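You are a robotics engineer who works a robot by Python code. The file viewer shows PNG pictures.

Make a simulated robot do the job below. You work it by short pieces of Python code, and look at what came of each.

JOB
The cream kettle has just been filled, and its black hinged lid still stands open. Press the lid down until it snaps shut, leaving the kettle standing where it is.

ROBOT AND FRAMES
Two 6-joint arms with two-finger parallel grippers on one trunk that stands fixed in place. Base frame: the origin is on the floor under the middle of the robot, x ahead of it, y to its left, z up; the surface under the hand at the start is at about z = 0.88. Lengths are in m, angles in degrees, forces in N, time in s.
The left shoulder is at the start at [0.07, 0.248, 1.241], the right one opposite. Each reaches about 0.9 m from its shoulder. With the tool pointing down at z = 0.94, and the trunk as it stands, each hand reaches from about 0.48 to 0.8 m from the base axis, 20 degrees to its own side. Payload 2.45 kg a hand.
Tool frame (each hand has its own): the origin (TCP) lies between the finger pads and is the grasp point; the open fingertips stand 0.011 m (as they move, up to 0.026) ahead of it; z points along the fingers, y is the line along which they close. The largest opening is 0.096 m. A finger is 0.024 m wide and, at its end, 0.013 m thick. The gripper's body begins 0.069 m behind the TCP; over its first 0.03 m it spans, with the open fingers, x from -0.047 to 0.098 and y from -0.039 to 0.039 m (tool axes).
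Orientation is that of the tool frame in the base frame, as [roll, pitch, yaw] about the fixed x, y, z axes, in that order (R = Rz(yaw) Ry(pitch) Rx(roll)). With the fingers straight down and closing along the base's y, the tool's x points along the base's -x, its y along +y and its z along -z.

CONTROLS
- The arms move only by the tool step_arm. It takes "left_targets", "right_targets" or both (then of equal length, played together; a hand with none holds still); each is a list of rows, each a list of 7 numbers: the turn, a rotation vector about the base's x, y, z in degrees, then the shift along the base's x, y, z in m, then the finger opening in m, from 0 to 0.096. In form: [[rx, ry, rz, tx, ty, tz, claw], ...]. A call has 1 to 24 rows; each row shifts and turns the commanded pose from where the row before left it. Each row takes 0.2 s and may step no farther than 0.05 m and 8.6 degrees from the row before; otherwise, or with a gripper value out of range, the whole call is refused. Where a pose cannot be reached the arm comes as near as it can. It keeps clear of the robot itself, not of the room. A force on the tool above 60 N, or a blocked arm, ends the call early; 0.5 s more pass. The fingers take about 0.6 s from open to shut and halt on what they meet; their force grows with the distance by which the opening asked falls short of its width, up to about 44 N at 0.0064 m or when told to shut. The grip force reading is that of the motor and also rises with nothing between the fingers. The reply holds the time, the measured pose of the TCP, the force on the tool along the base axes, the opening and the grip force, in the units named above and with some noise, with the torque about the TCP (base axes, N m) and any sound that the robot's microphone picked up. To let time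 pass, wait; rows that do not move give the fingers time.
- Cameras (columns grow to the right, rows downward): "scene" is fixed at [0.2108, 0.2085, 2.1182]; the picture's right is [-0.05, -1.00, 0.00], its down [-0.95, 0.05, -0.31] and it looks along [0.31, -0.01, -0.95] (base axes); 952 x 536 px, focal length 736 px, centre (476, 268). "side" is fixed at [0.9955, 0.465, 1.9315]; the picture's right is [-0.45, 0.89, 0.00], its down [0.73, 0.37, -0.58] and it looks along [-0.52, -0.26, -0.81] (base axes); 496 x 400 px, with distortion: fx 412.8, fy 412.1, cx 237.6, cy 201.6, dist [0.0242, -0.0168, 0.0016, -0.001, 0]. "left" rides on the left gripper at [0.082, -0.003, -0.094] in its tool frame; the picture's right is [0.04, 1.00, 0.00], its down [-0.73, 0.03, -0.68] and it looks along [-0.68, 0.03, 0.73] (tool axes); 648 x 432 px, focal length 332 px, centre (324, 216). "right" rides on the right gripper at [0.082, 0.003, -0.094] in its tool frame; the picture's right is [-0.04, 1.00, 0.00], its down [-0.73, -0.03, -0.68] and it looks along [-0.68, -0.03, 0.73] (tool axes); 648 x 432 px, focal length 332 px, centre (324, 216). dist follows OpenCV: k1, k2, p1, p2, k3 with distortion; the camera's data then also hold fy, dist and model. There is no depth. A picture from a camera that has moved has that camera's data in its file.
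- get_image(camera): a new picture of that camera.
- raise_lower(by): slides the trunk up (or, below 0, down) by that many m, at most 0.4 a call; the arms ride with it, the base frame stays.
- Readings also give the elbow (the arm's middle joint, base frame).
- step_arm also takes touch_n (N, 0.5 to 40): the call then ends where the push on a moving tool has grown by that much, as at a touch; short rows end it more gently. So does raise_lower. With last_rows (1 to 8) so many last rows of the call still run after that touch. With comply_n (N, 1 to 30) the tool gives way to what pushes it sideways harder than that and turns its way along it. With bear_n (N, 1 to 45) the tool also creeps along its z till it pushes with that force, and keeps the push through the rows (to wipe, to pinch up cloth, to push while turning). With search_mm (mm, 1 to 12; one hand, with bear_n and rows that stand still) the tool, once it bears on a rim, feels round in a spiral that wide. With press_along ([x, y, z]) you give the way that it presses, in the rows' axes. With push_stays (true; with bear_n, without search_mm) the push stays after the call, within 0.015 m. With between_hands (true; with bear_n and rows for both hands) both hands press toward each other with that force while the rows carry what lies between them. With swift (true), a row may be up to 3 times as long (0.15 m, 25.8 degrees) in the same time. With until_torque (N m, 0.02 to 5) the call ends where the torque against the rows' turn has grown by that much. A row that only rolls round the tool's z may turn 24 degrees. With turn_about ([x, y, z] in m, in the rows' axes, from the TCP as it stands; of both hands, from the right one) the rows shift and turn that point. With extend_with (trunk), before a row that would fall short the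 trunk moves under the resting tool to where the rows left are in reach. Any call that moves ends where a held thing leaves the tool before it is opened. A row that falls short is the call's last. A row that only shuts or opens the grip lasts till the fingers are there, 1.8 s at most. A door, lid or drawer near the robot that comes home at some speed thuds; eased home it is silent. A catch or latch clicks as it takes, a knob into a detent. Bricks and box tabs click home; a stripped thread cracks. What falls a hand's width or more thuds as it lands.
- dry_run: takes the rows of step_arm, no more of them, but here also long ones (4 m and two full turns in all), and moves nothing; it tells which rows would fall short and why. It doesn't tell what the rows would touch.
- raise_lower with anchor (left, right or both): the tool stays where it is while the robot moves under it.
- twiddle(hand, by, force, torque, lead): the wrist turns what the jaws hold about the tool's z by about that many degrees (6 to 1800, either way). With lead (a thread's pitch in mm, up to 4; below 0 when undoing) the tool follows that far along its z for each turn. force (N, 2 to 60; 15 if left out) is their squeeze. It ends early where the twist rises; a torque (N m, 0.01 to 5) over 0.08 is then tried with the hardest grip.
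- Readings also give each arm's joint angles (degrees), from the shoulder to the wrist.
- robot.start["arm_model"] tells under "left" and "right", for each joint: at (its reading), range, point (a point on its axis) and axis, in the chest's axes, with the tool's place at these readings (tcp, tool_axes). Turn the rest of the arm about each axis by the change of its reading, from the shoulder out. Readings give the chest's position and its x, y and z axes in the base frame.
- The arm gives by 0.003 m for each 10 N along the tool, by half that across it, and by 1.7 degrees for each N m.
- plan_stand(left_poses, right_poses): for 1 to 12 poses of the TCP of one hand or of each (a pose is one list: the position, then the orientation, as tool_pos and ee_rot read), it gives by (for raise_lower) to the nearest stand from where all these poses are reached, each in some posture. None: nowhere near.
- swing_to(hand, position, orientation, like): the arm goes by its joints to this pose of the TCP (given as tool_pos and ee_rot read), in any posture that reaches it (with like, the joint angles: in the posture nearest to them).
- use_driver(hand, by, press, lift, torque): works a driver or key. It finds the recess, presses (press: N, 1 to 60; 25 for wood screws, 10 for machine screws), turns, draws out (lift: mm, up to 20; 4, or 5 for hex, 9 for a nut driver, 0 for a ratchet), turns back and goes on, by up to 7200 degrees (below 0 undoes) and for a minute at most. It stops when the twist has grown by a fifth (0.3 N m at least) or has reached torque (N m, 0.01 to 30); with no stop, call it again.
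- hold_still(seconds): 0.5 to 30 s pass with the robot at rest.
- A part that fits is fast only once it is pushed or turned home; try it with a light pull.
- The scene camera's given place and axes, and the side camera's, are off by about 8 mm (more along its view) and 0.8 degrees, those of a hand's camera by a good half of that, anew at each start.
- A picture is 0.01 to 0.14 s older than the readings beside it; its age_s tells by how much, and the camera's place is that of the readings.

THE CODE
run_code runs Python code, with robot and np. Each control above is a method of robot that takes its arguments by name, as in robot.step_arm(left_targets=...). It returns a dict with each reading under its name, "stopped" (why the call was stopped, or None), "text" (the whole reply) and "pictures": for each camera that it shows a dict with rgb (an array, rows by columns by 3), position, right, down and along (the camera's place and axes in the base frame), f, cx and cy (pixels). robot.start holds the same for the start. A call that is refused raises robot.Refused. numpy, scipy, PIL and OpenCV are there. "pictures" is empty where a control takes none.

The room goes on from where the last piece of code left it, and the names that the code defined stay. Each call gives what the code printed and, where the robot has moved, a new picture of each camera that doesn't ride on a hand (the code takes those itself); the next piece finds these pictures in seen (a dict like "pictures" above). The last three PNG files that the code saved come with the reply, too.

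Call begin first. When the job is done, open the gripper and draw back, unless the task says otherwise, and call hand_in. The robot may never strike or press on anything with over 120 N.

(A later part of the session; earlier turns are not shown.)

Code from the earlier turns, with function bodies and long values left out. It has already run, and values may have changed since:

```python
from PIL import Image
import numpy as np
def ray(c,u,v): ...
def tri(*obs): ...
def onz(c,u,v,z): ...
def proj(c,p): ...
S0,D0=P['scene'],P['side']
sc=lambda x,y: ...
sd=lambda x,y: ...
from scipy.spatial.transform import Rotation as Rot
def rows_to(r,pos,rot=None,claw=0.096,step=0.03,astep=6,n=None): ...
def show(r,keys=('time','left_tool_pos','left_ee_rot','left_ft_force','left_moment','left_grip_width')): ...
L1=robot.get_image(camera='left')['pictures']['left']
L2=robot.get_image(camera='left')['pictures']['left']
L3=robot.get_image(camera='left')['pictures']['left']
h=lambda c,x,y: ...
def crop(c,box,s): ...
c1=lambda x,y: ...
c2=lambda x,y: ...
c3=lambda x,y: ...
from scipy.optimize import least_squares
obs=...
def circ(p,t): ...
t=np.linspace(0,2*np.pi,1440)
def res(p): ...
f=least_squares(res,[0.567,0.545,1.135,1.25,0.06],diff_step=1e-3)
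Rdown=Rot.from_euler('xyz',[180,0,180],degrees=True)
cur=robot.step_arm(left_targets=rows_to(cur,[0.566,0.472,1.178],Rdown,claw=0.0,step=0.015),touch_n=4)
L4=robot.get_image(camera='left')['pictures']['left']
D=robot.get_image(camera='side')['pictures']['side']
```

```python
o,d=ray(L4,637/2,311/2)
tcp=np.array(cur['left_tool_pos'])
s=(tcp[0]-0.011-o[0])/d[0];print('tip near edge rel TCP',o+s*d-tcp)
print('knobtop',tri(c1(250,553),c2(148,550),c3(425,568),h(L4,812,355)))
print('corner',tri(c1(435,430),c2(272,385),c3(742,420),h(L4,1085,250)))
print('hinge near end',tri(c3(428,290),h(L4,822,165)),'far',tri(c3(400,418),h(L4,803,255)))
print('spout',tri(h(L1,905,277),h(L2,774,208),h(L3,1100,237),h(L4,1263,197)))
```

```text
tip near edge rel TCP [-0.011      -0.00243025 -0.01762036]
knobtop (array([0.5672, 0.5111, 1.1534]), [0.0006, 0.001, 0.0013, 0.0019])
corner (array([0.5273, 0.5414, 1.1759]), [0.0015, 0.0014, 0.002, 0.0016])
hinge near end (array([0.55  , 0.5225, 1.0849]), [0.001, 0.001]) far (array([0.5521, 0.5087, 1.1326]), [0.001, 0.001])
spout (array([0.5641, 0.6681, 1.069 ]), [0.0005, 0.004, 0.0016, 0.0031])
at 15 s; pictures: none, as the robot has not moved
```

```python
H=np.array([0.526,1.077]);rk,hk=0.073,0.027
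def tcp_at(th):
    a=np.radians(th)
    K=H+rk*np.array([np.cos(a),np.sin(a)])+hk*np.array([-np.sin(a),np.cos(a)])
    f=np.clip(th/35,0,1)
    return np.array([0.566,K[0]-0.012*f,K[1]+0.019-0.004*np.sin(a)])
def path(r,pts,claw=0.0):
    p=np.array(r['left_tool_pos']);rows=[]
    for q in pts:
        rows.append([0,0,0,*map(float,np.array(q)-p),claw]);p=np.array(q)
    return rows
def look(side=True):
    Lx=robot.get_image(camera='left')['pictures']['left']
    Image.fromarray(Lx['rgb']).resize((1296,864),Image.LANCZOS).save('a.png')
    D=robot.get_image(camera='side')['pictures']['side']
    crop(D,(290,190,450,380),5).save('b.png')
    return Lx,D
def brief(r):
    print('\n'.join(l for l in r['text'].split('\n') if not l.startswith(('right','chest','trunk','left joints','left_joint','left_elbow'))))
pts=[[0.566,0.482,1.171],[0.566,0.491,1.169]]+[tcp_at(t) for t in range(80,49,-3)]
cur=robot.step_arm(left_targets=path(cur,pts),touch_n=3)
brief(cur);print(pts[-1])
L5,D5=look()
```

```text
time: 18.2
left_tool_pos: [0.5669, 0.5386, 1.1689]
left_ee_rot: [179.9, 0.0, -180.0]
left_ft_force: [0.2, 0.3, 0.2]
left_moment: [-0.01, -0.04, -0.03]
left_grip_width: 0.0
left_grasp_force: 32.6
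heard: click
[0.566      0.5402403  1.16621233]
at 18 s; pictures: scene, side, a.png, b.png
```

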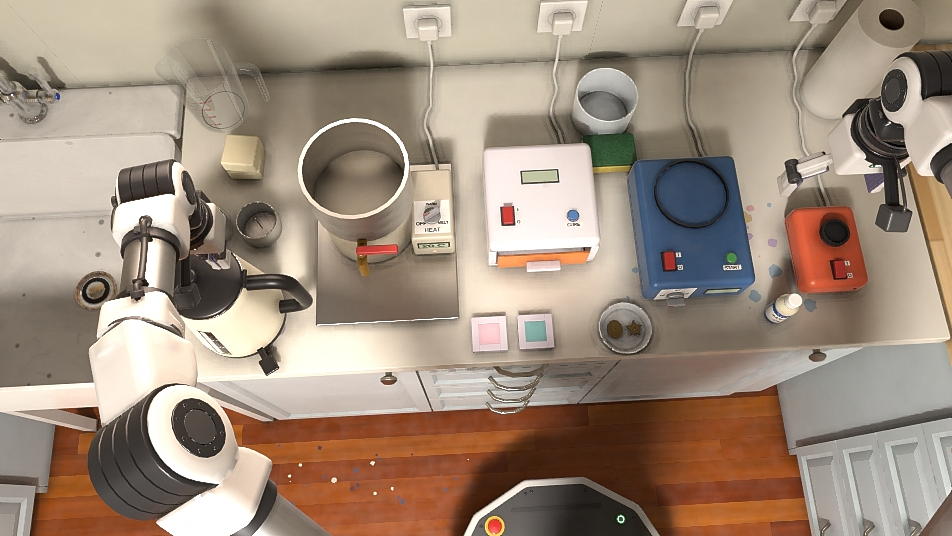

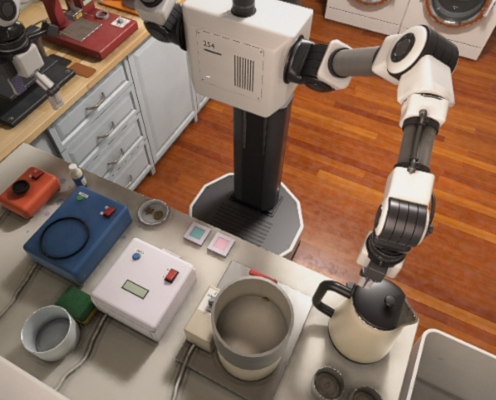

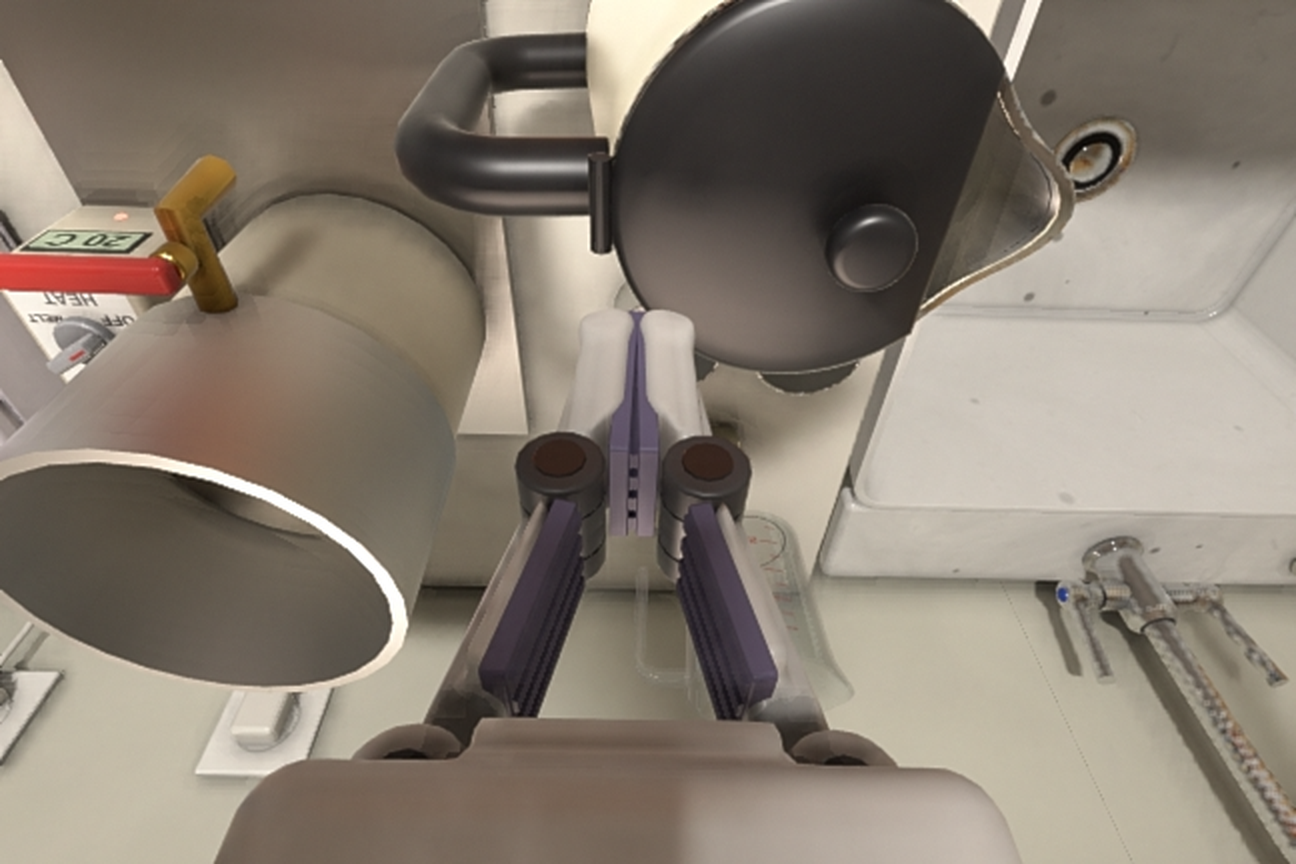

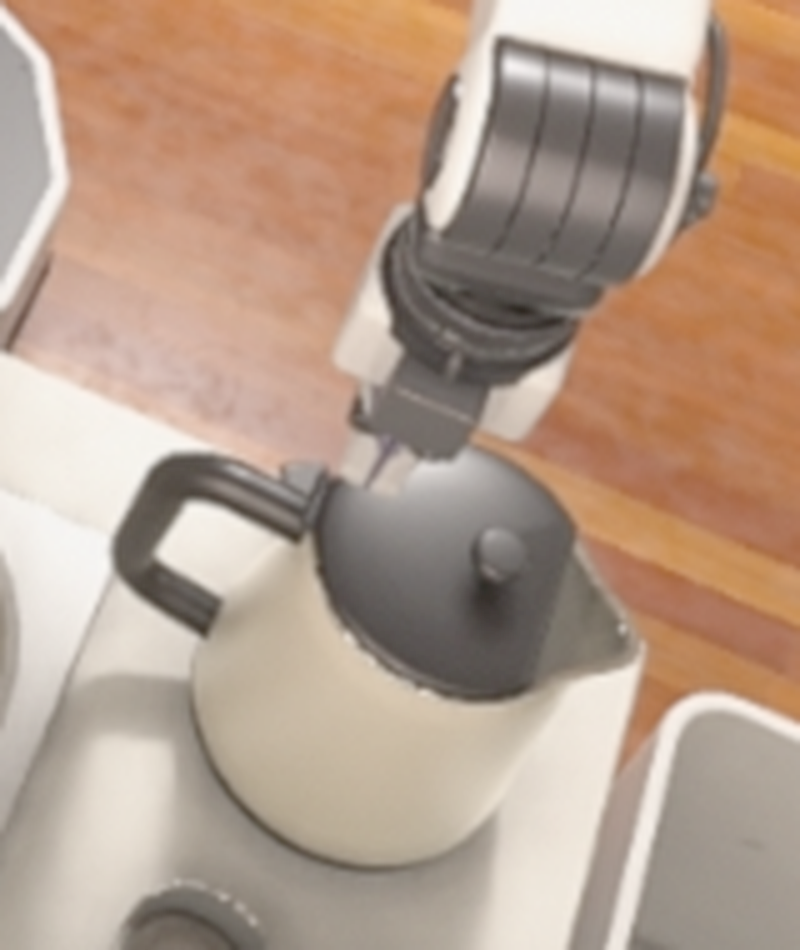

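```python
o,d=ray(*h(L5,873,250));print(o+d*(0.566-o[0])/d[0])
cur=robot.step_arm(left_targets=rows_to(cur,[0.566,0.604,1.16],Rdown,claw=0.0,step=0.012),touch_n=3)
brief(cur)
L6,D6=look()
```

```text
[0.566      0.59883816 1.10096366]
time: 21.3
left_tool_pos: [0.5655, 0.6046, 1.1601]
left_ee_rot: [179.9, -0.1, 179.9]
left_ft_force: [0.1, -0.4, 0.2]
left_moment: [-0.01, 0.01, -0.01]
left_grip_width: 0.0
left_grasp_force: 32.0
at 21 s; pictures: scene, side, a.png, b.png
```

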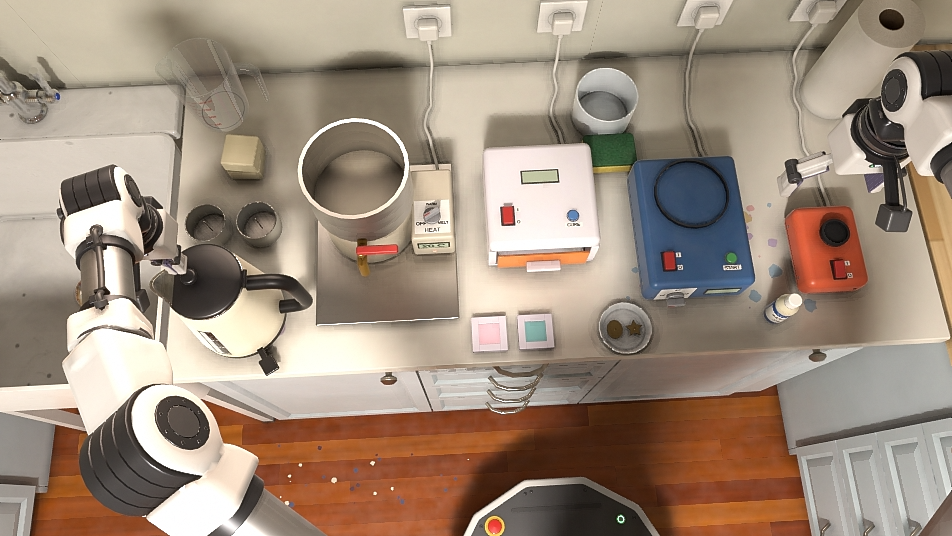

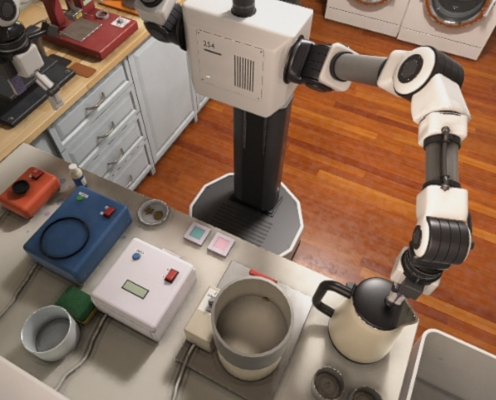

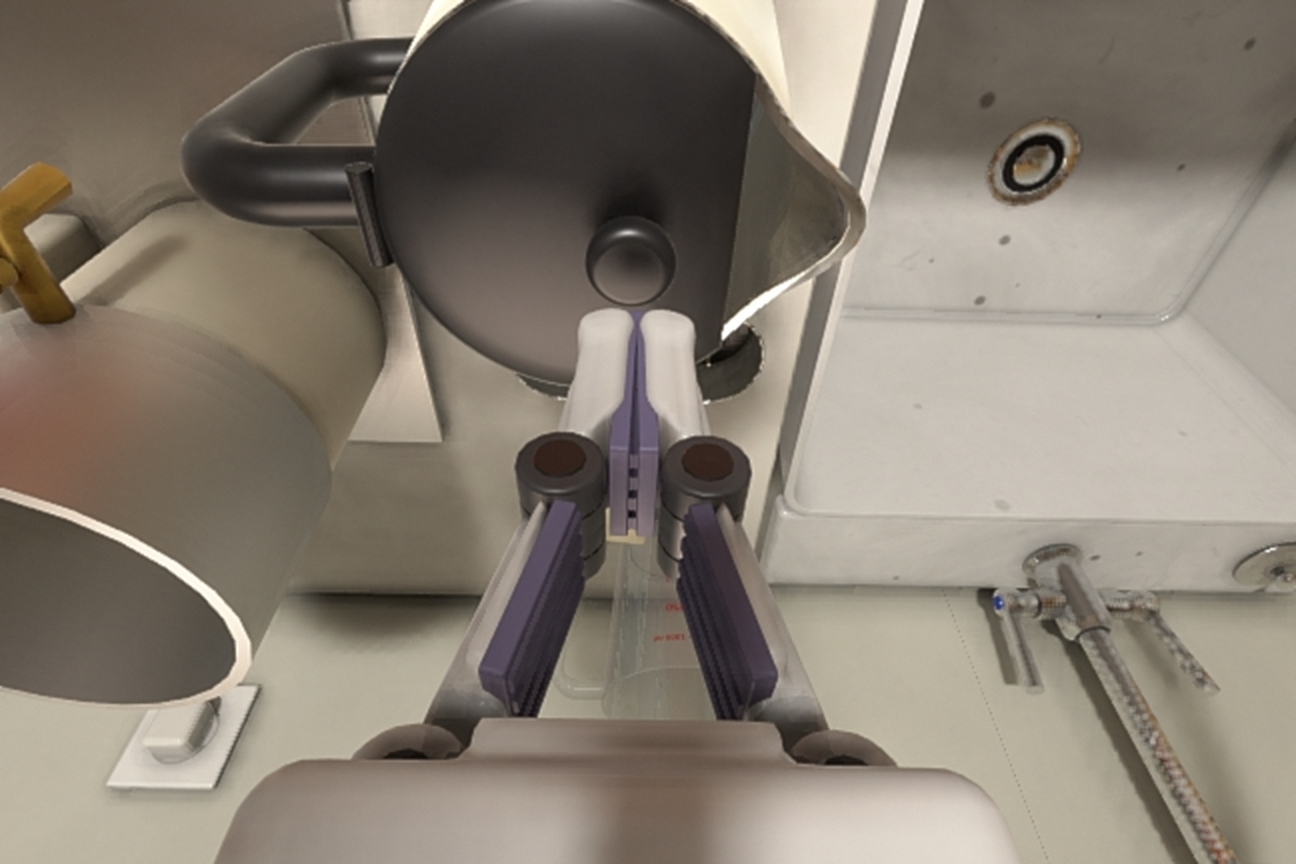

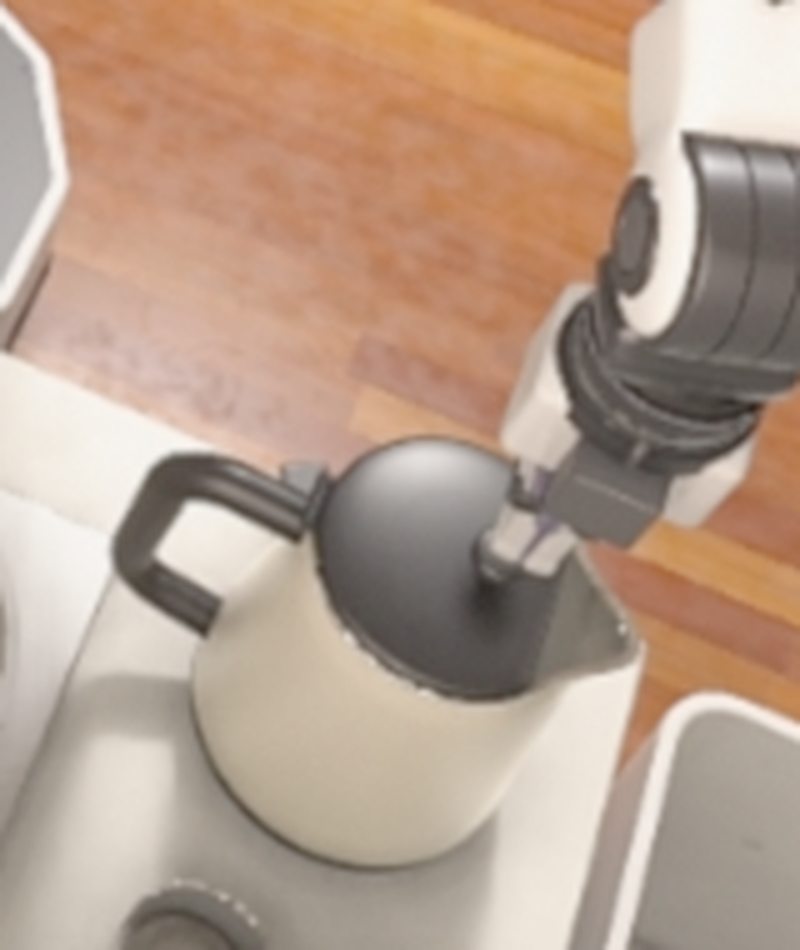

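```python
print('knob',tri(h(L5,877,255),h(L6,631,267)))
cur=robot.step_arm(left_targets=rows_to(cur,[0.566,0.602,1.135],claw=0.0,step=0.006),touch_n=2)
cur=robot.step_arm(left_targets=[[0,0,0,0,0,-0.0015,0.0]]*16,touch_n=2)
brief(cur)
for i in range(8):
    cur=robot.step_arm(left_targets=[[0,0,0,0,0,-0.0012,0.0],[0]*7,[0]*7,[0]*7])
    print(cur['left_tool_pos'],cur['left_ft_force'],[l for l in cur['text'].split('\n') if 'heard' in l],cur['stopped'])
    if abs(cur['left_ft_force'][2])>14: break
L7,D7=look()
```

```text
knob (array([0.5677, 0.6005, 1.1004]), [0.0, 0.0])
time: 24.1
left_tool_pos: [0.567, 0.603, 1.1307]
left_ee_rot: [179.8, -0.1, 179.9]
left_ft_force: [-0.5, -0.2, 1.0]
left_moment: [0.01, 0.04, 0.01]
left_grip_width: 0.0
left_grasp_force: 37.9
stopped in row 4 (left hand): the force on the tool changed by as much as was asked; the commanded pose now lies on the row's line, as far along as the tool got
[0.5669, 0.6031, 1.1307] [0.8, 0.3, 3.2] [] None
[0.5668, 0.6031, 1.1306] [1.7, -0.5, 5.3] [] None
[0.5668, 0.6031, 1.1306] [2.3, -0.1, 6.1] [] None
[0.5668, 0.6031, 1.1306] [1.9, 0.6, 9.4] [] None
[0.5668, 0.6031, 1.1306] [2.0, 0.3, 13.6] [] None
[0.5667, 0.6032, 1.1305] [1.1, 1.6, 15.0] [] None
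at 30 s; pictures: scene, side, a.png, b.png
```

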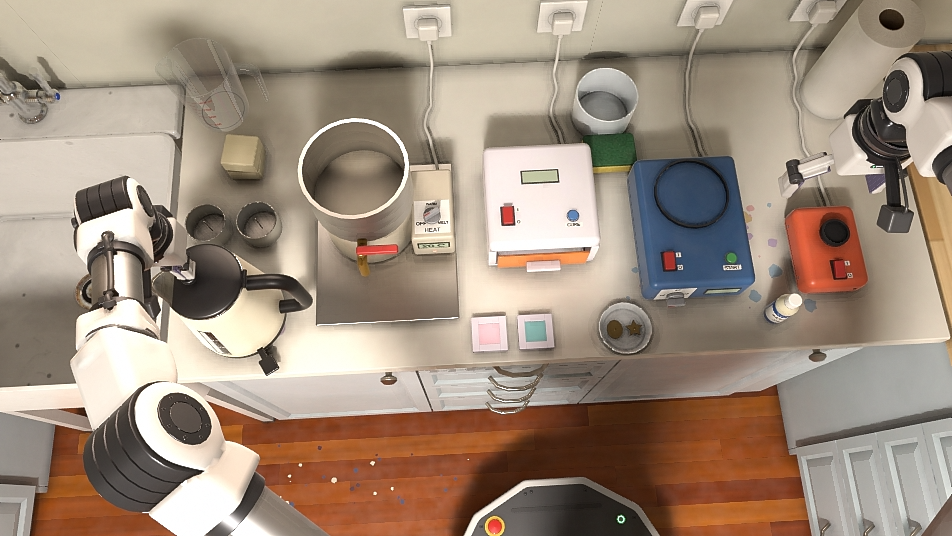

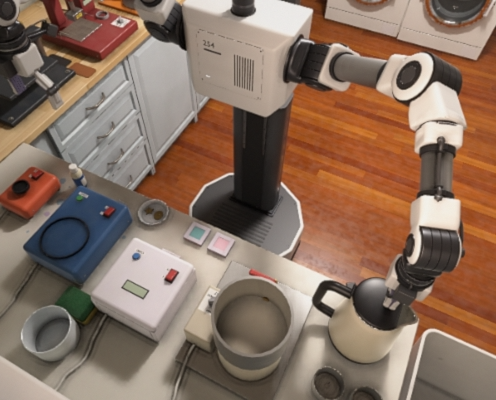

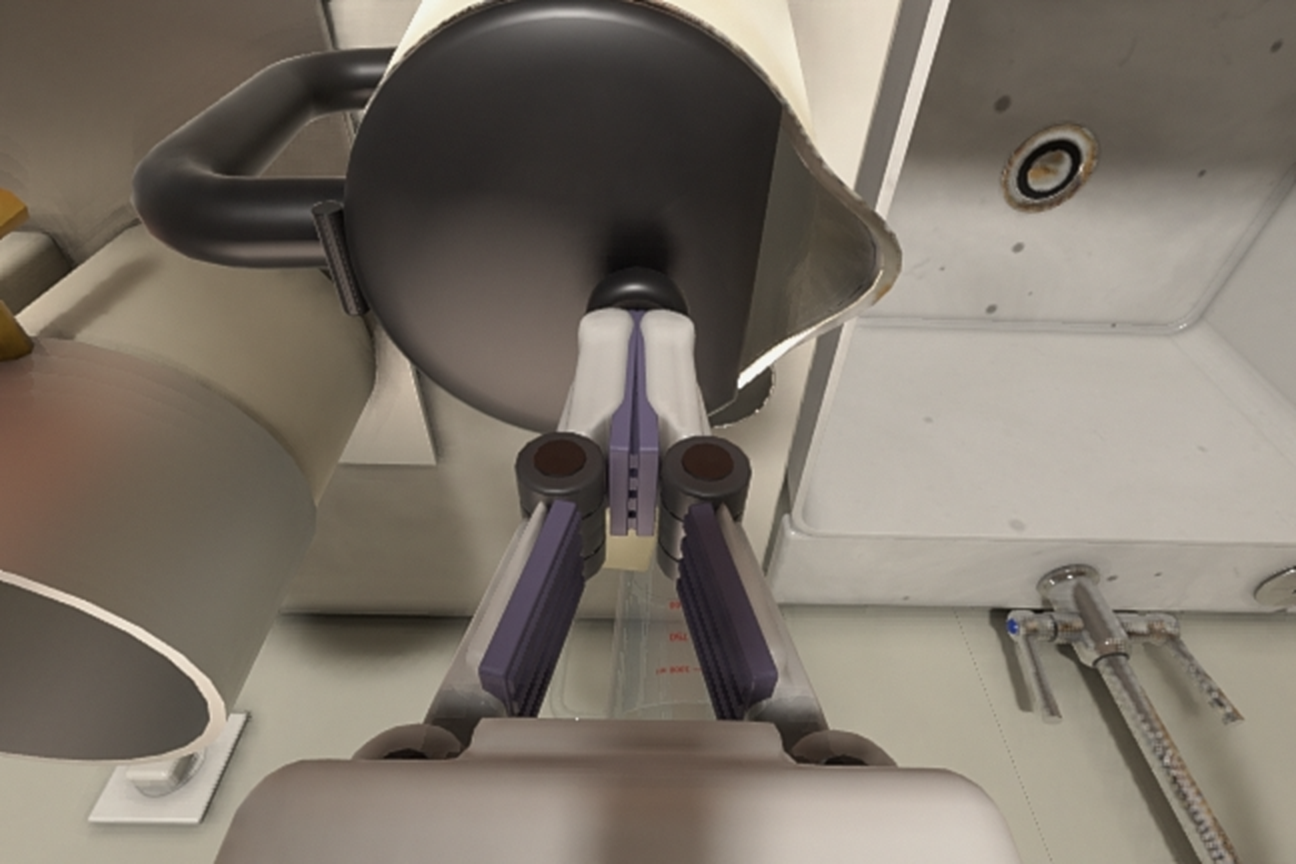

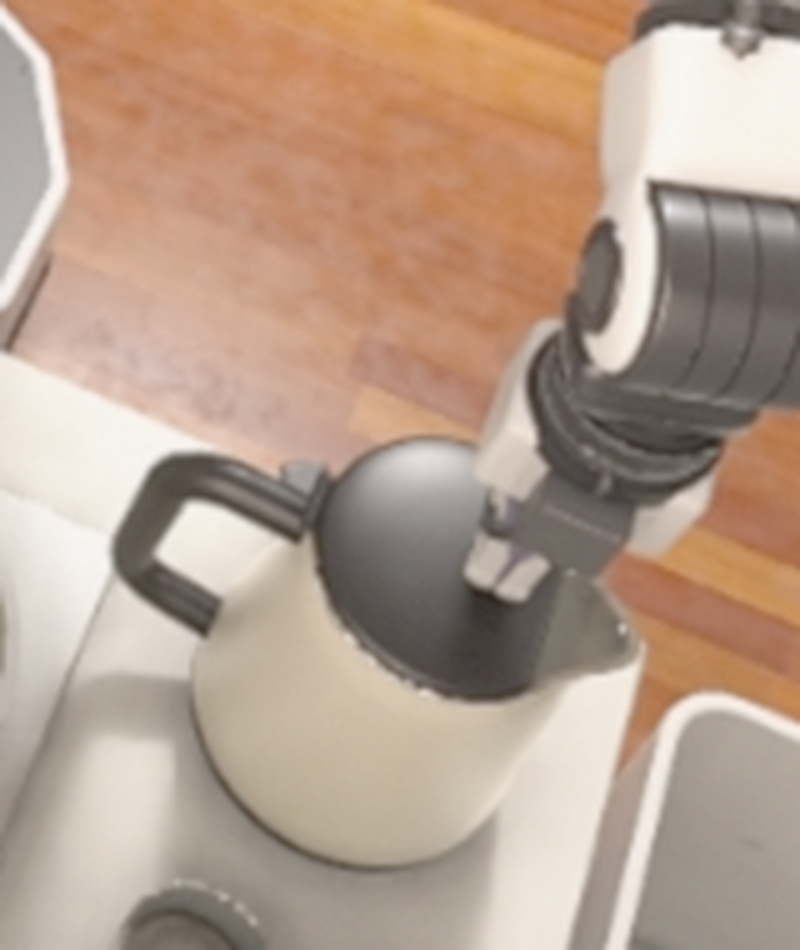

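```python
cur=robot.step_arm(left_targets=[[0,0,0,0,0,0.005,0.0]]*3+[[0,0,0,0,0,0.02,0.0]]*3)
brief(cur)
cur=robot.step_arm(left_targets=rows_to(cur,[0.48,0.60,1.21],Rdown,claw=0.096,step=0.02))
brief(cur)
print(robot.dry_run(left_targets=[[0,0,0,-0.09,0,0,0.096],[0,0,0,0,0,-0.12,0.096]])['text'])
L8,D8=look()
```

```text
time: 31.2
left_tool_pos: [0.5644, 0.602, 1.1999]
left_ee_rot: [-179.8, 0.3, 180.0]
left_ft_force: [-0.4, 0.1, 1.1]
left_moment: [-0.01, 0.02, 0.0]
left_grip_width: 0.0
left_grasp_force: 32.3
time: 32.6
left_tool_pos: [0.4815, 0.6003, 1.2086]
left_ee_rot: [180.0, 0.0, 179.9]
left_ft_force: [-0.6, 0.5, 1.4]
left_moment: [-0.02, -0.01, -0.01]
left_grip_width: 0.0955
left_grasp_force: 0.0
left hand would fall short: row 1, 2 (row 1: joint 1 at its end (1 is at the shoulder); short by 0.056 m and 0.0 degrees; no clear posture reaches the last pose from here; it does with the tool turned by [-11.0, 11.0, 0.0] degrees about the base axes; with extend_with the robot looks for a place from which the rows are in reach)
at 33 s; pictures: scene, side, a.png, b.png
```

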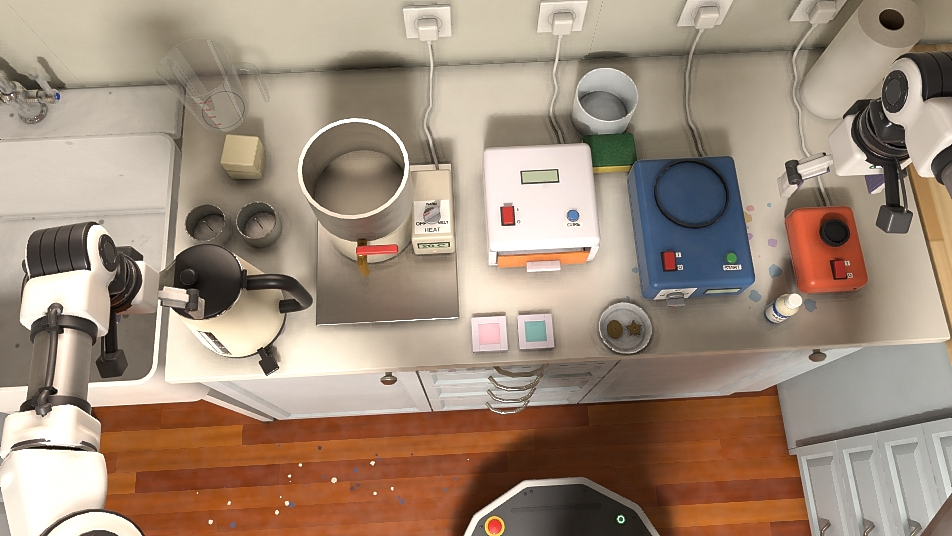

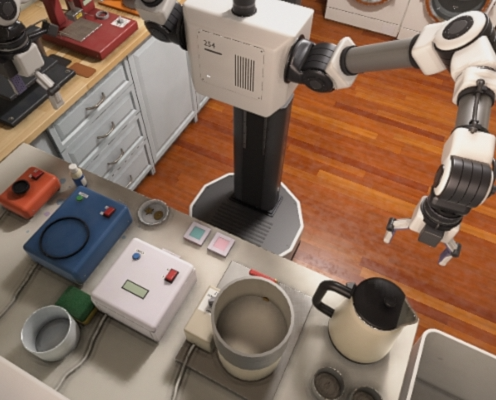

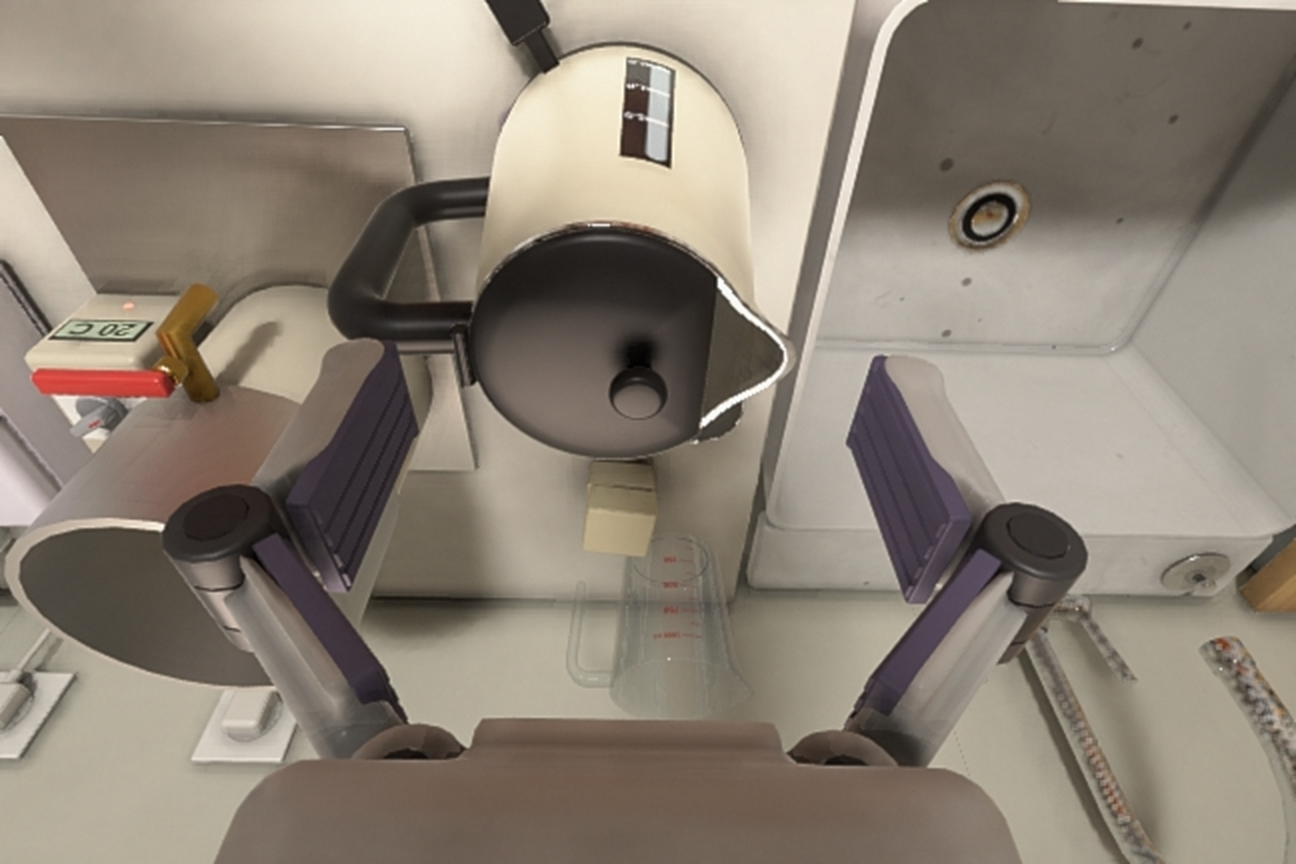

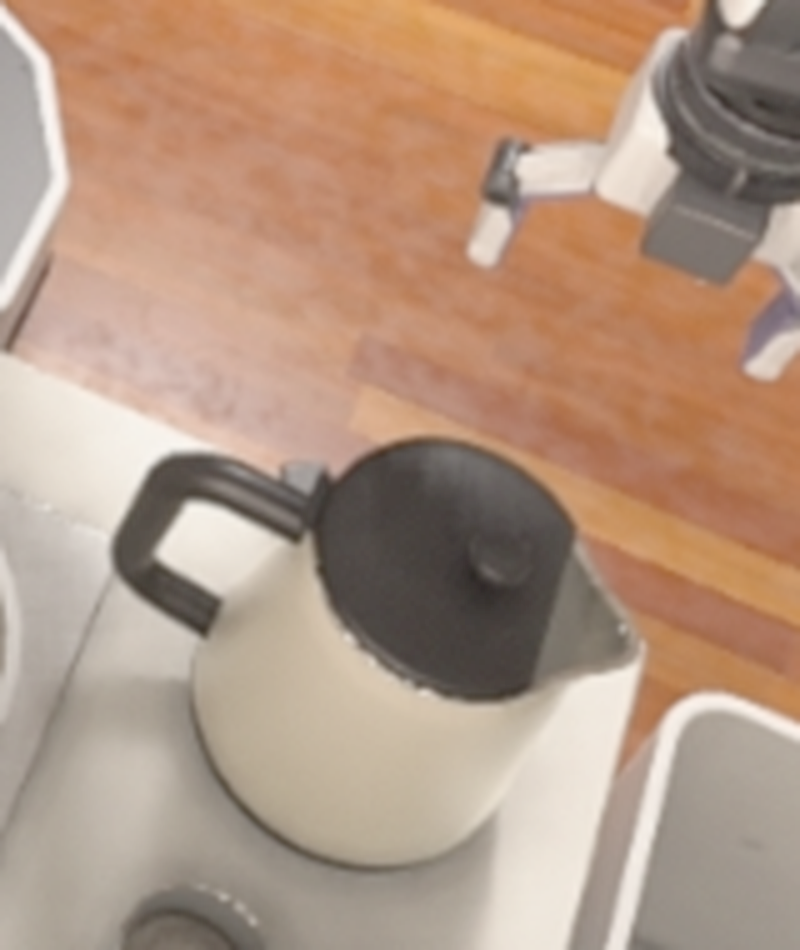

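```python
crop(L8,(215,90,415,250),6).save('a.png')
cur=robot.step_arm(left_targets=rows_to(cur,[0.52,0.52,1.29],Rdown,step=0.025))
cur=robot.step_arm(left_targets=rows_to(cur,[0.555,0.26,1.30],Rdown,step=0.03))
cur=robot.hold_still(seconds=2)
brief(cur)
S9=robot.get_image(camera='scene')['pictures']['scene']
im=Image.new('RGB',(1320,630))
im.paste(crop(S0,(130,190,350,400),3),(0,0));im.paste(crop(S9,(130,190,350,400),3),(660,0));im.save('b.png')
```

```text
time: 38.9
left_tool_pos: [0.5572, 0.2611, 1.3004]
left_ee_rot: [179.9, -0.2, 179.9]
left_ft_force: [0.0, 0.0, -0.4]
left_mean force: [0.04, -0.02, 0.09]
left_moment: [0.0, 0.03, -0.02]
left_grip_width: 0.0955
left_grasp_force: 0.0
at 39 s; pictures: scene, side, a.png, b.png
```

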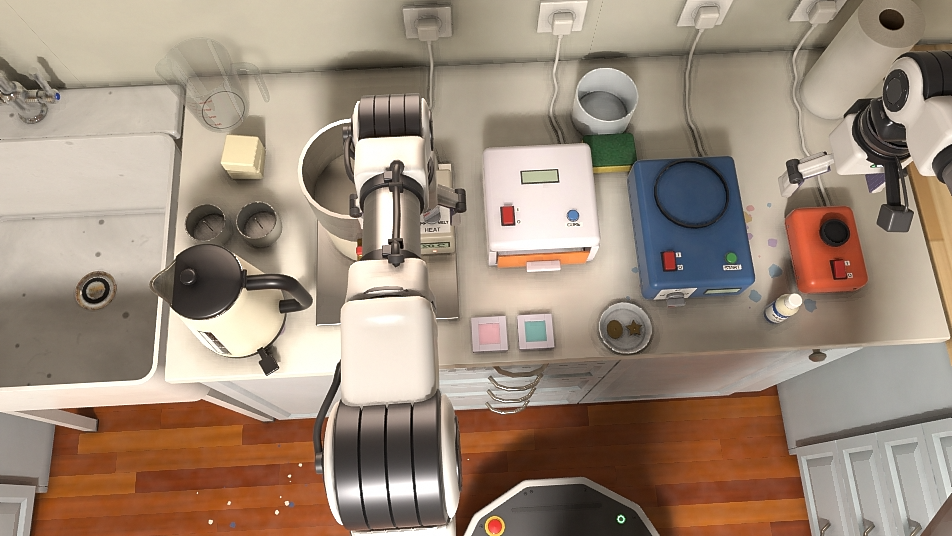

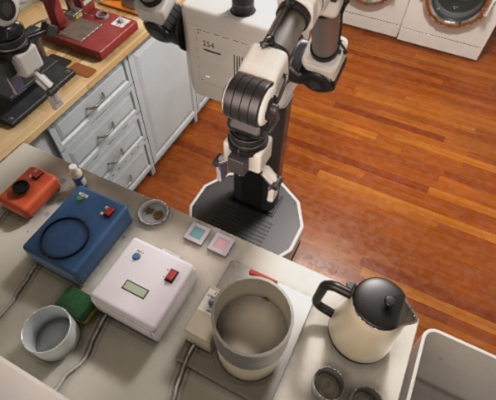

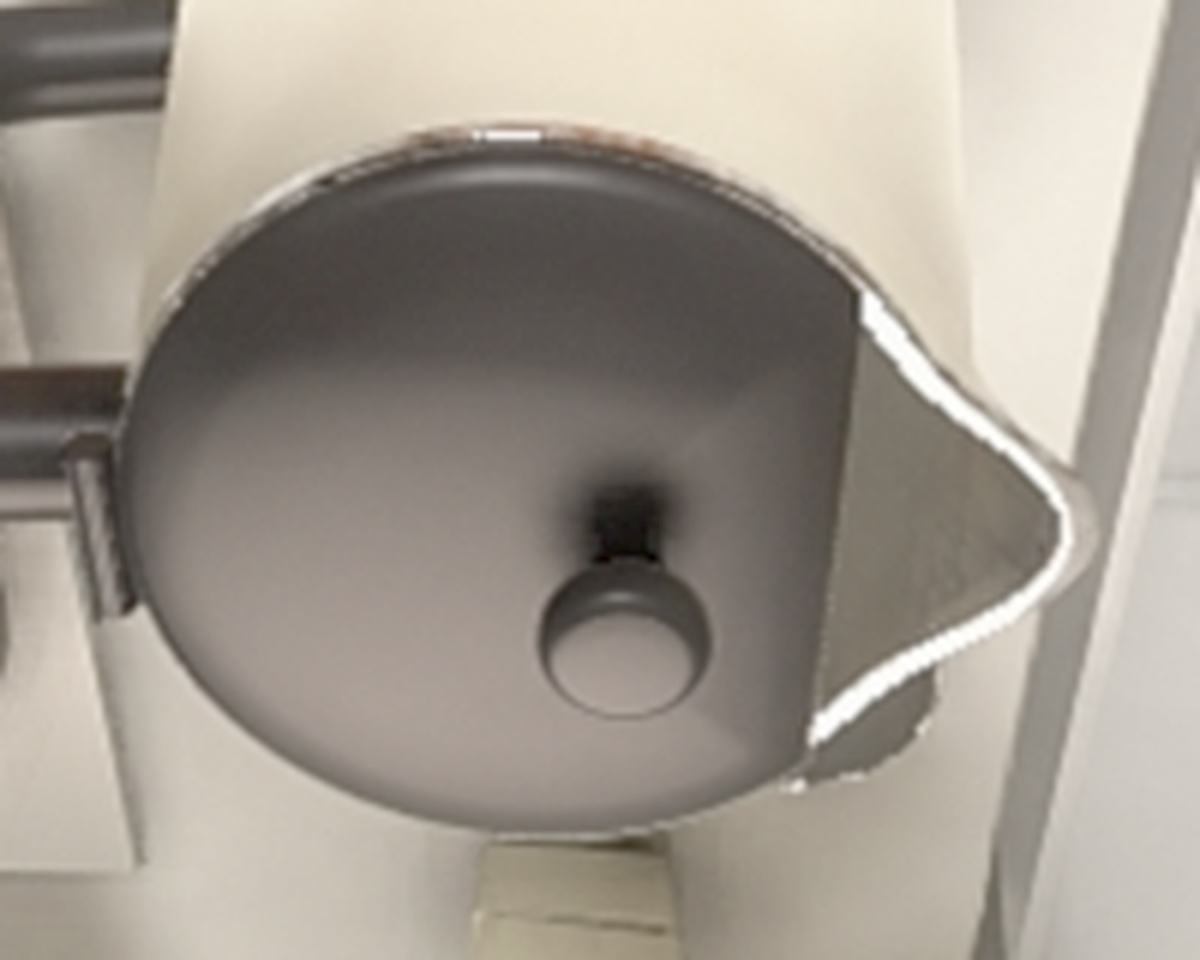

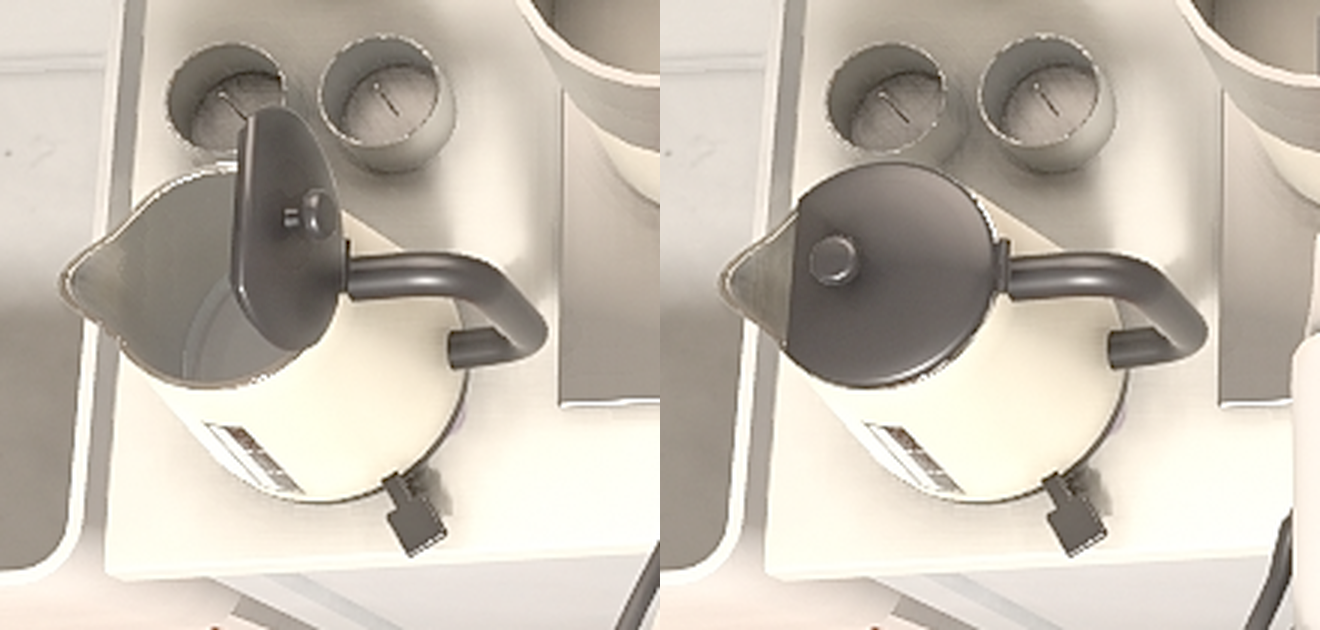

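Request:
hand_in()

```text
Handed in.
```

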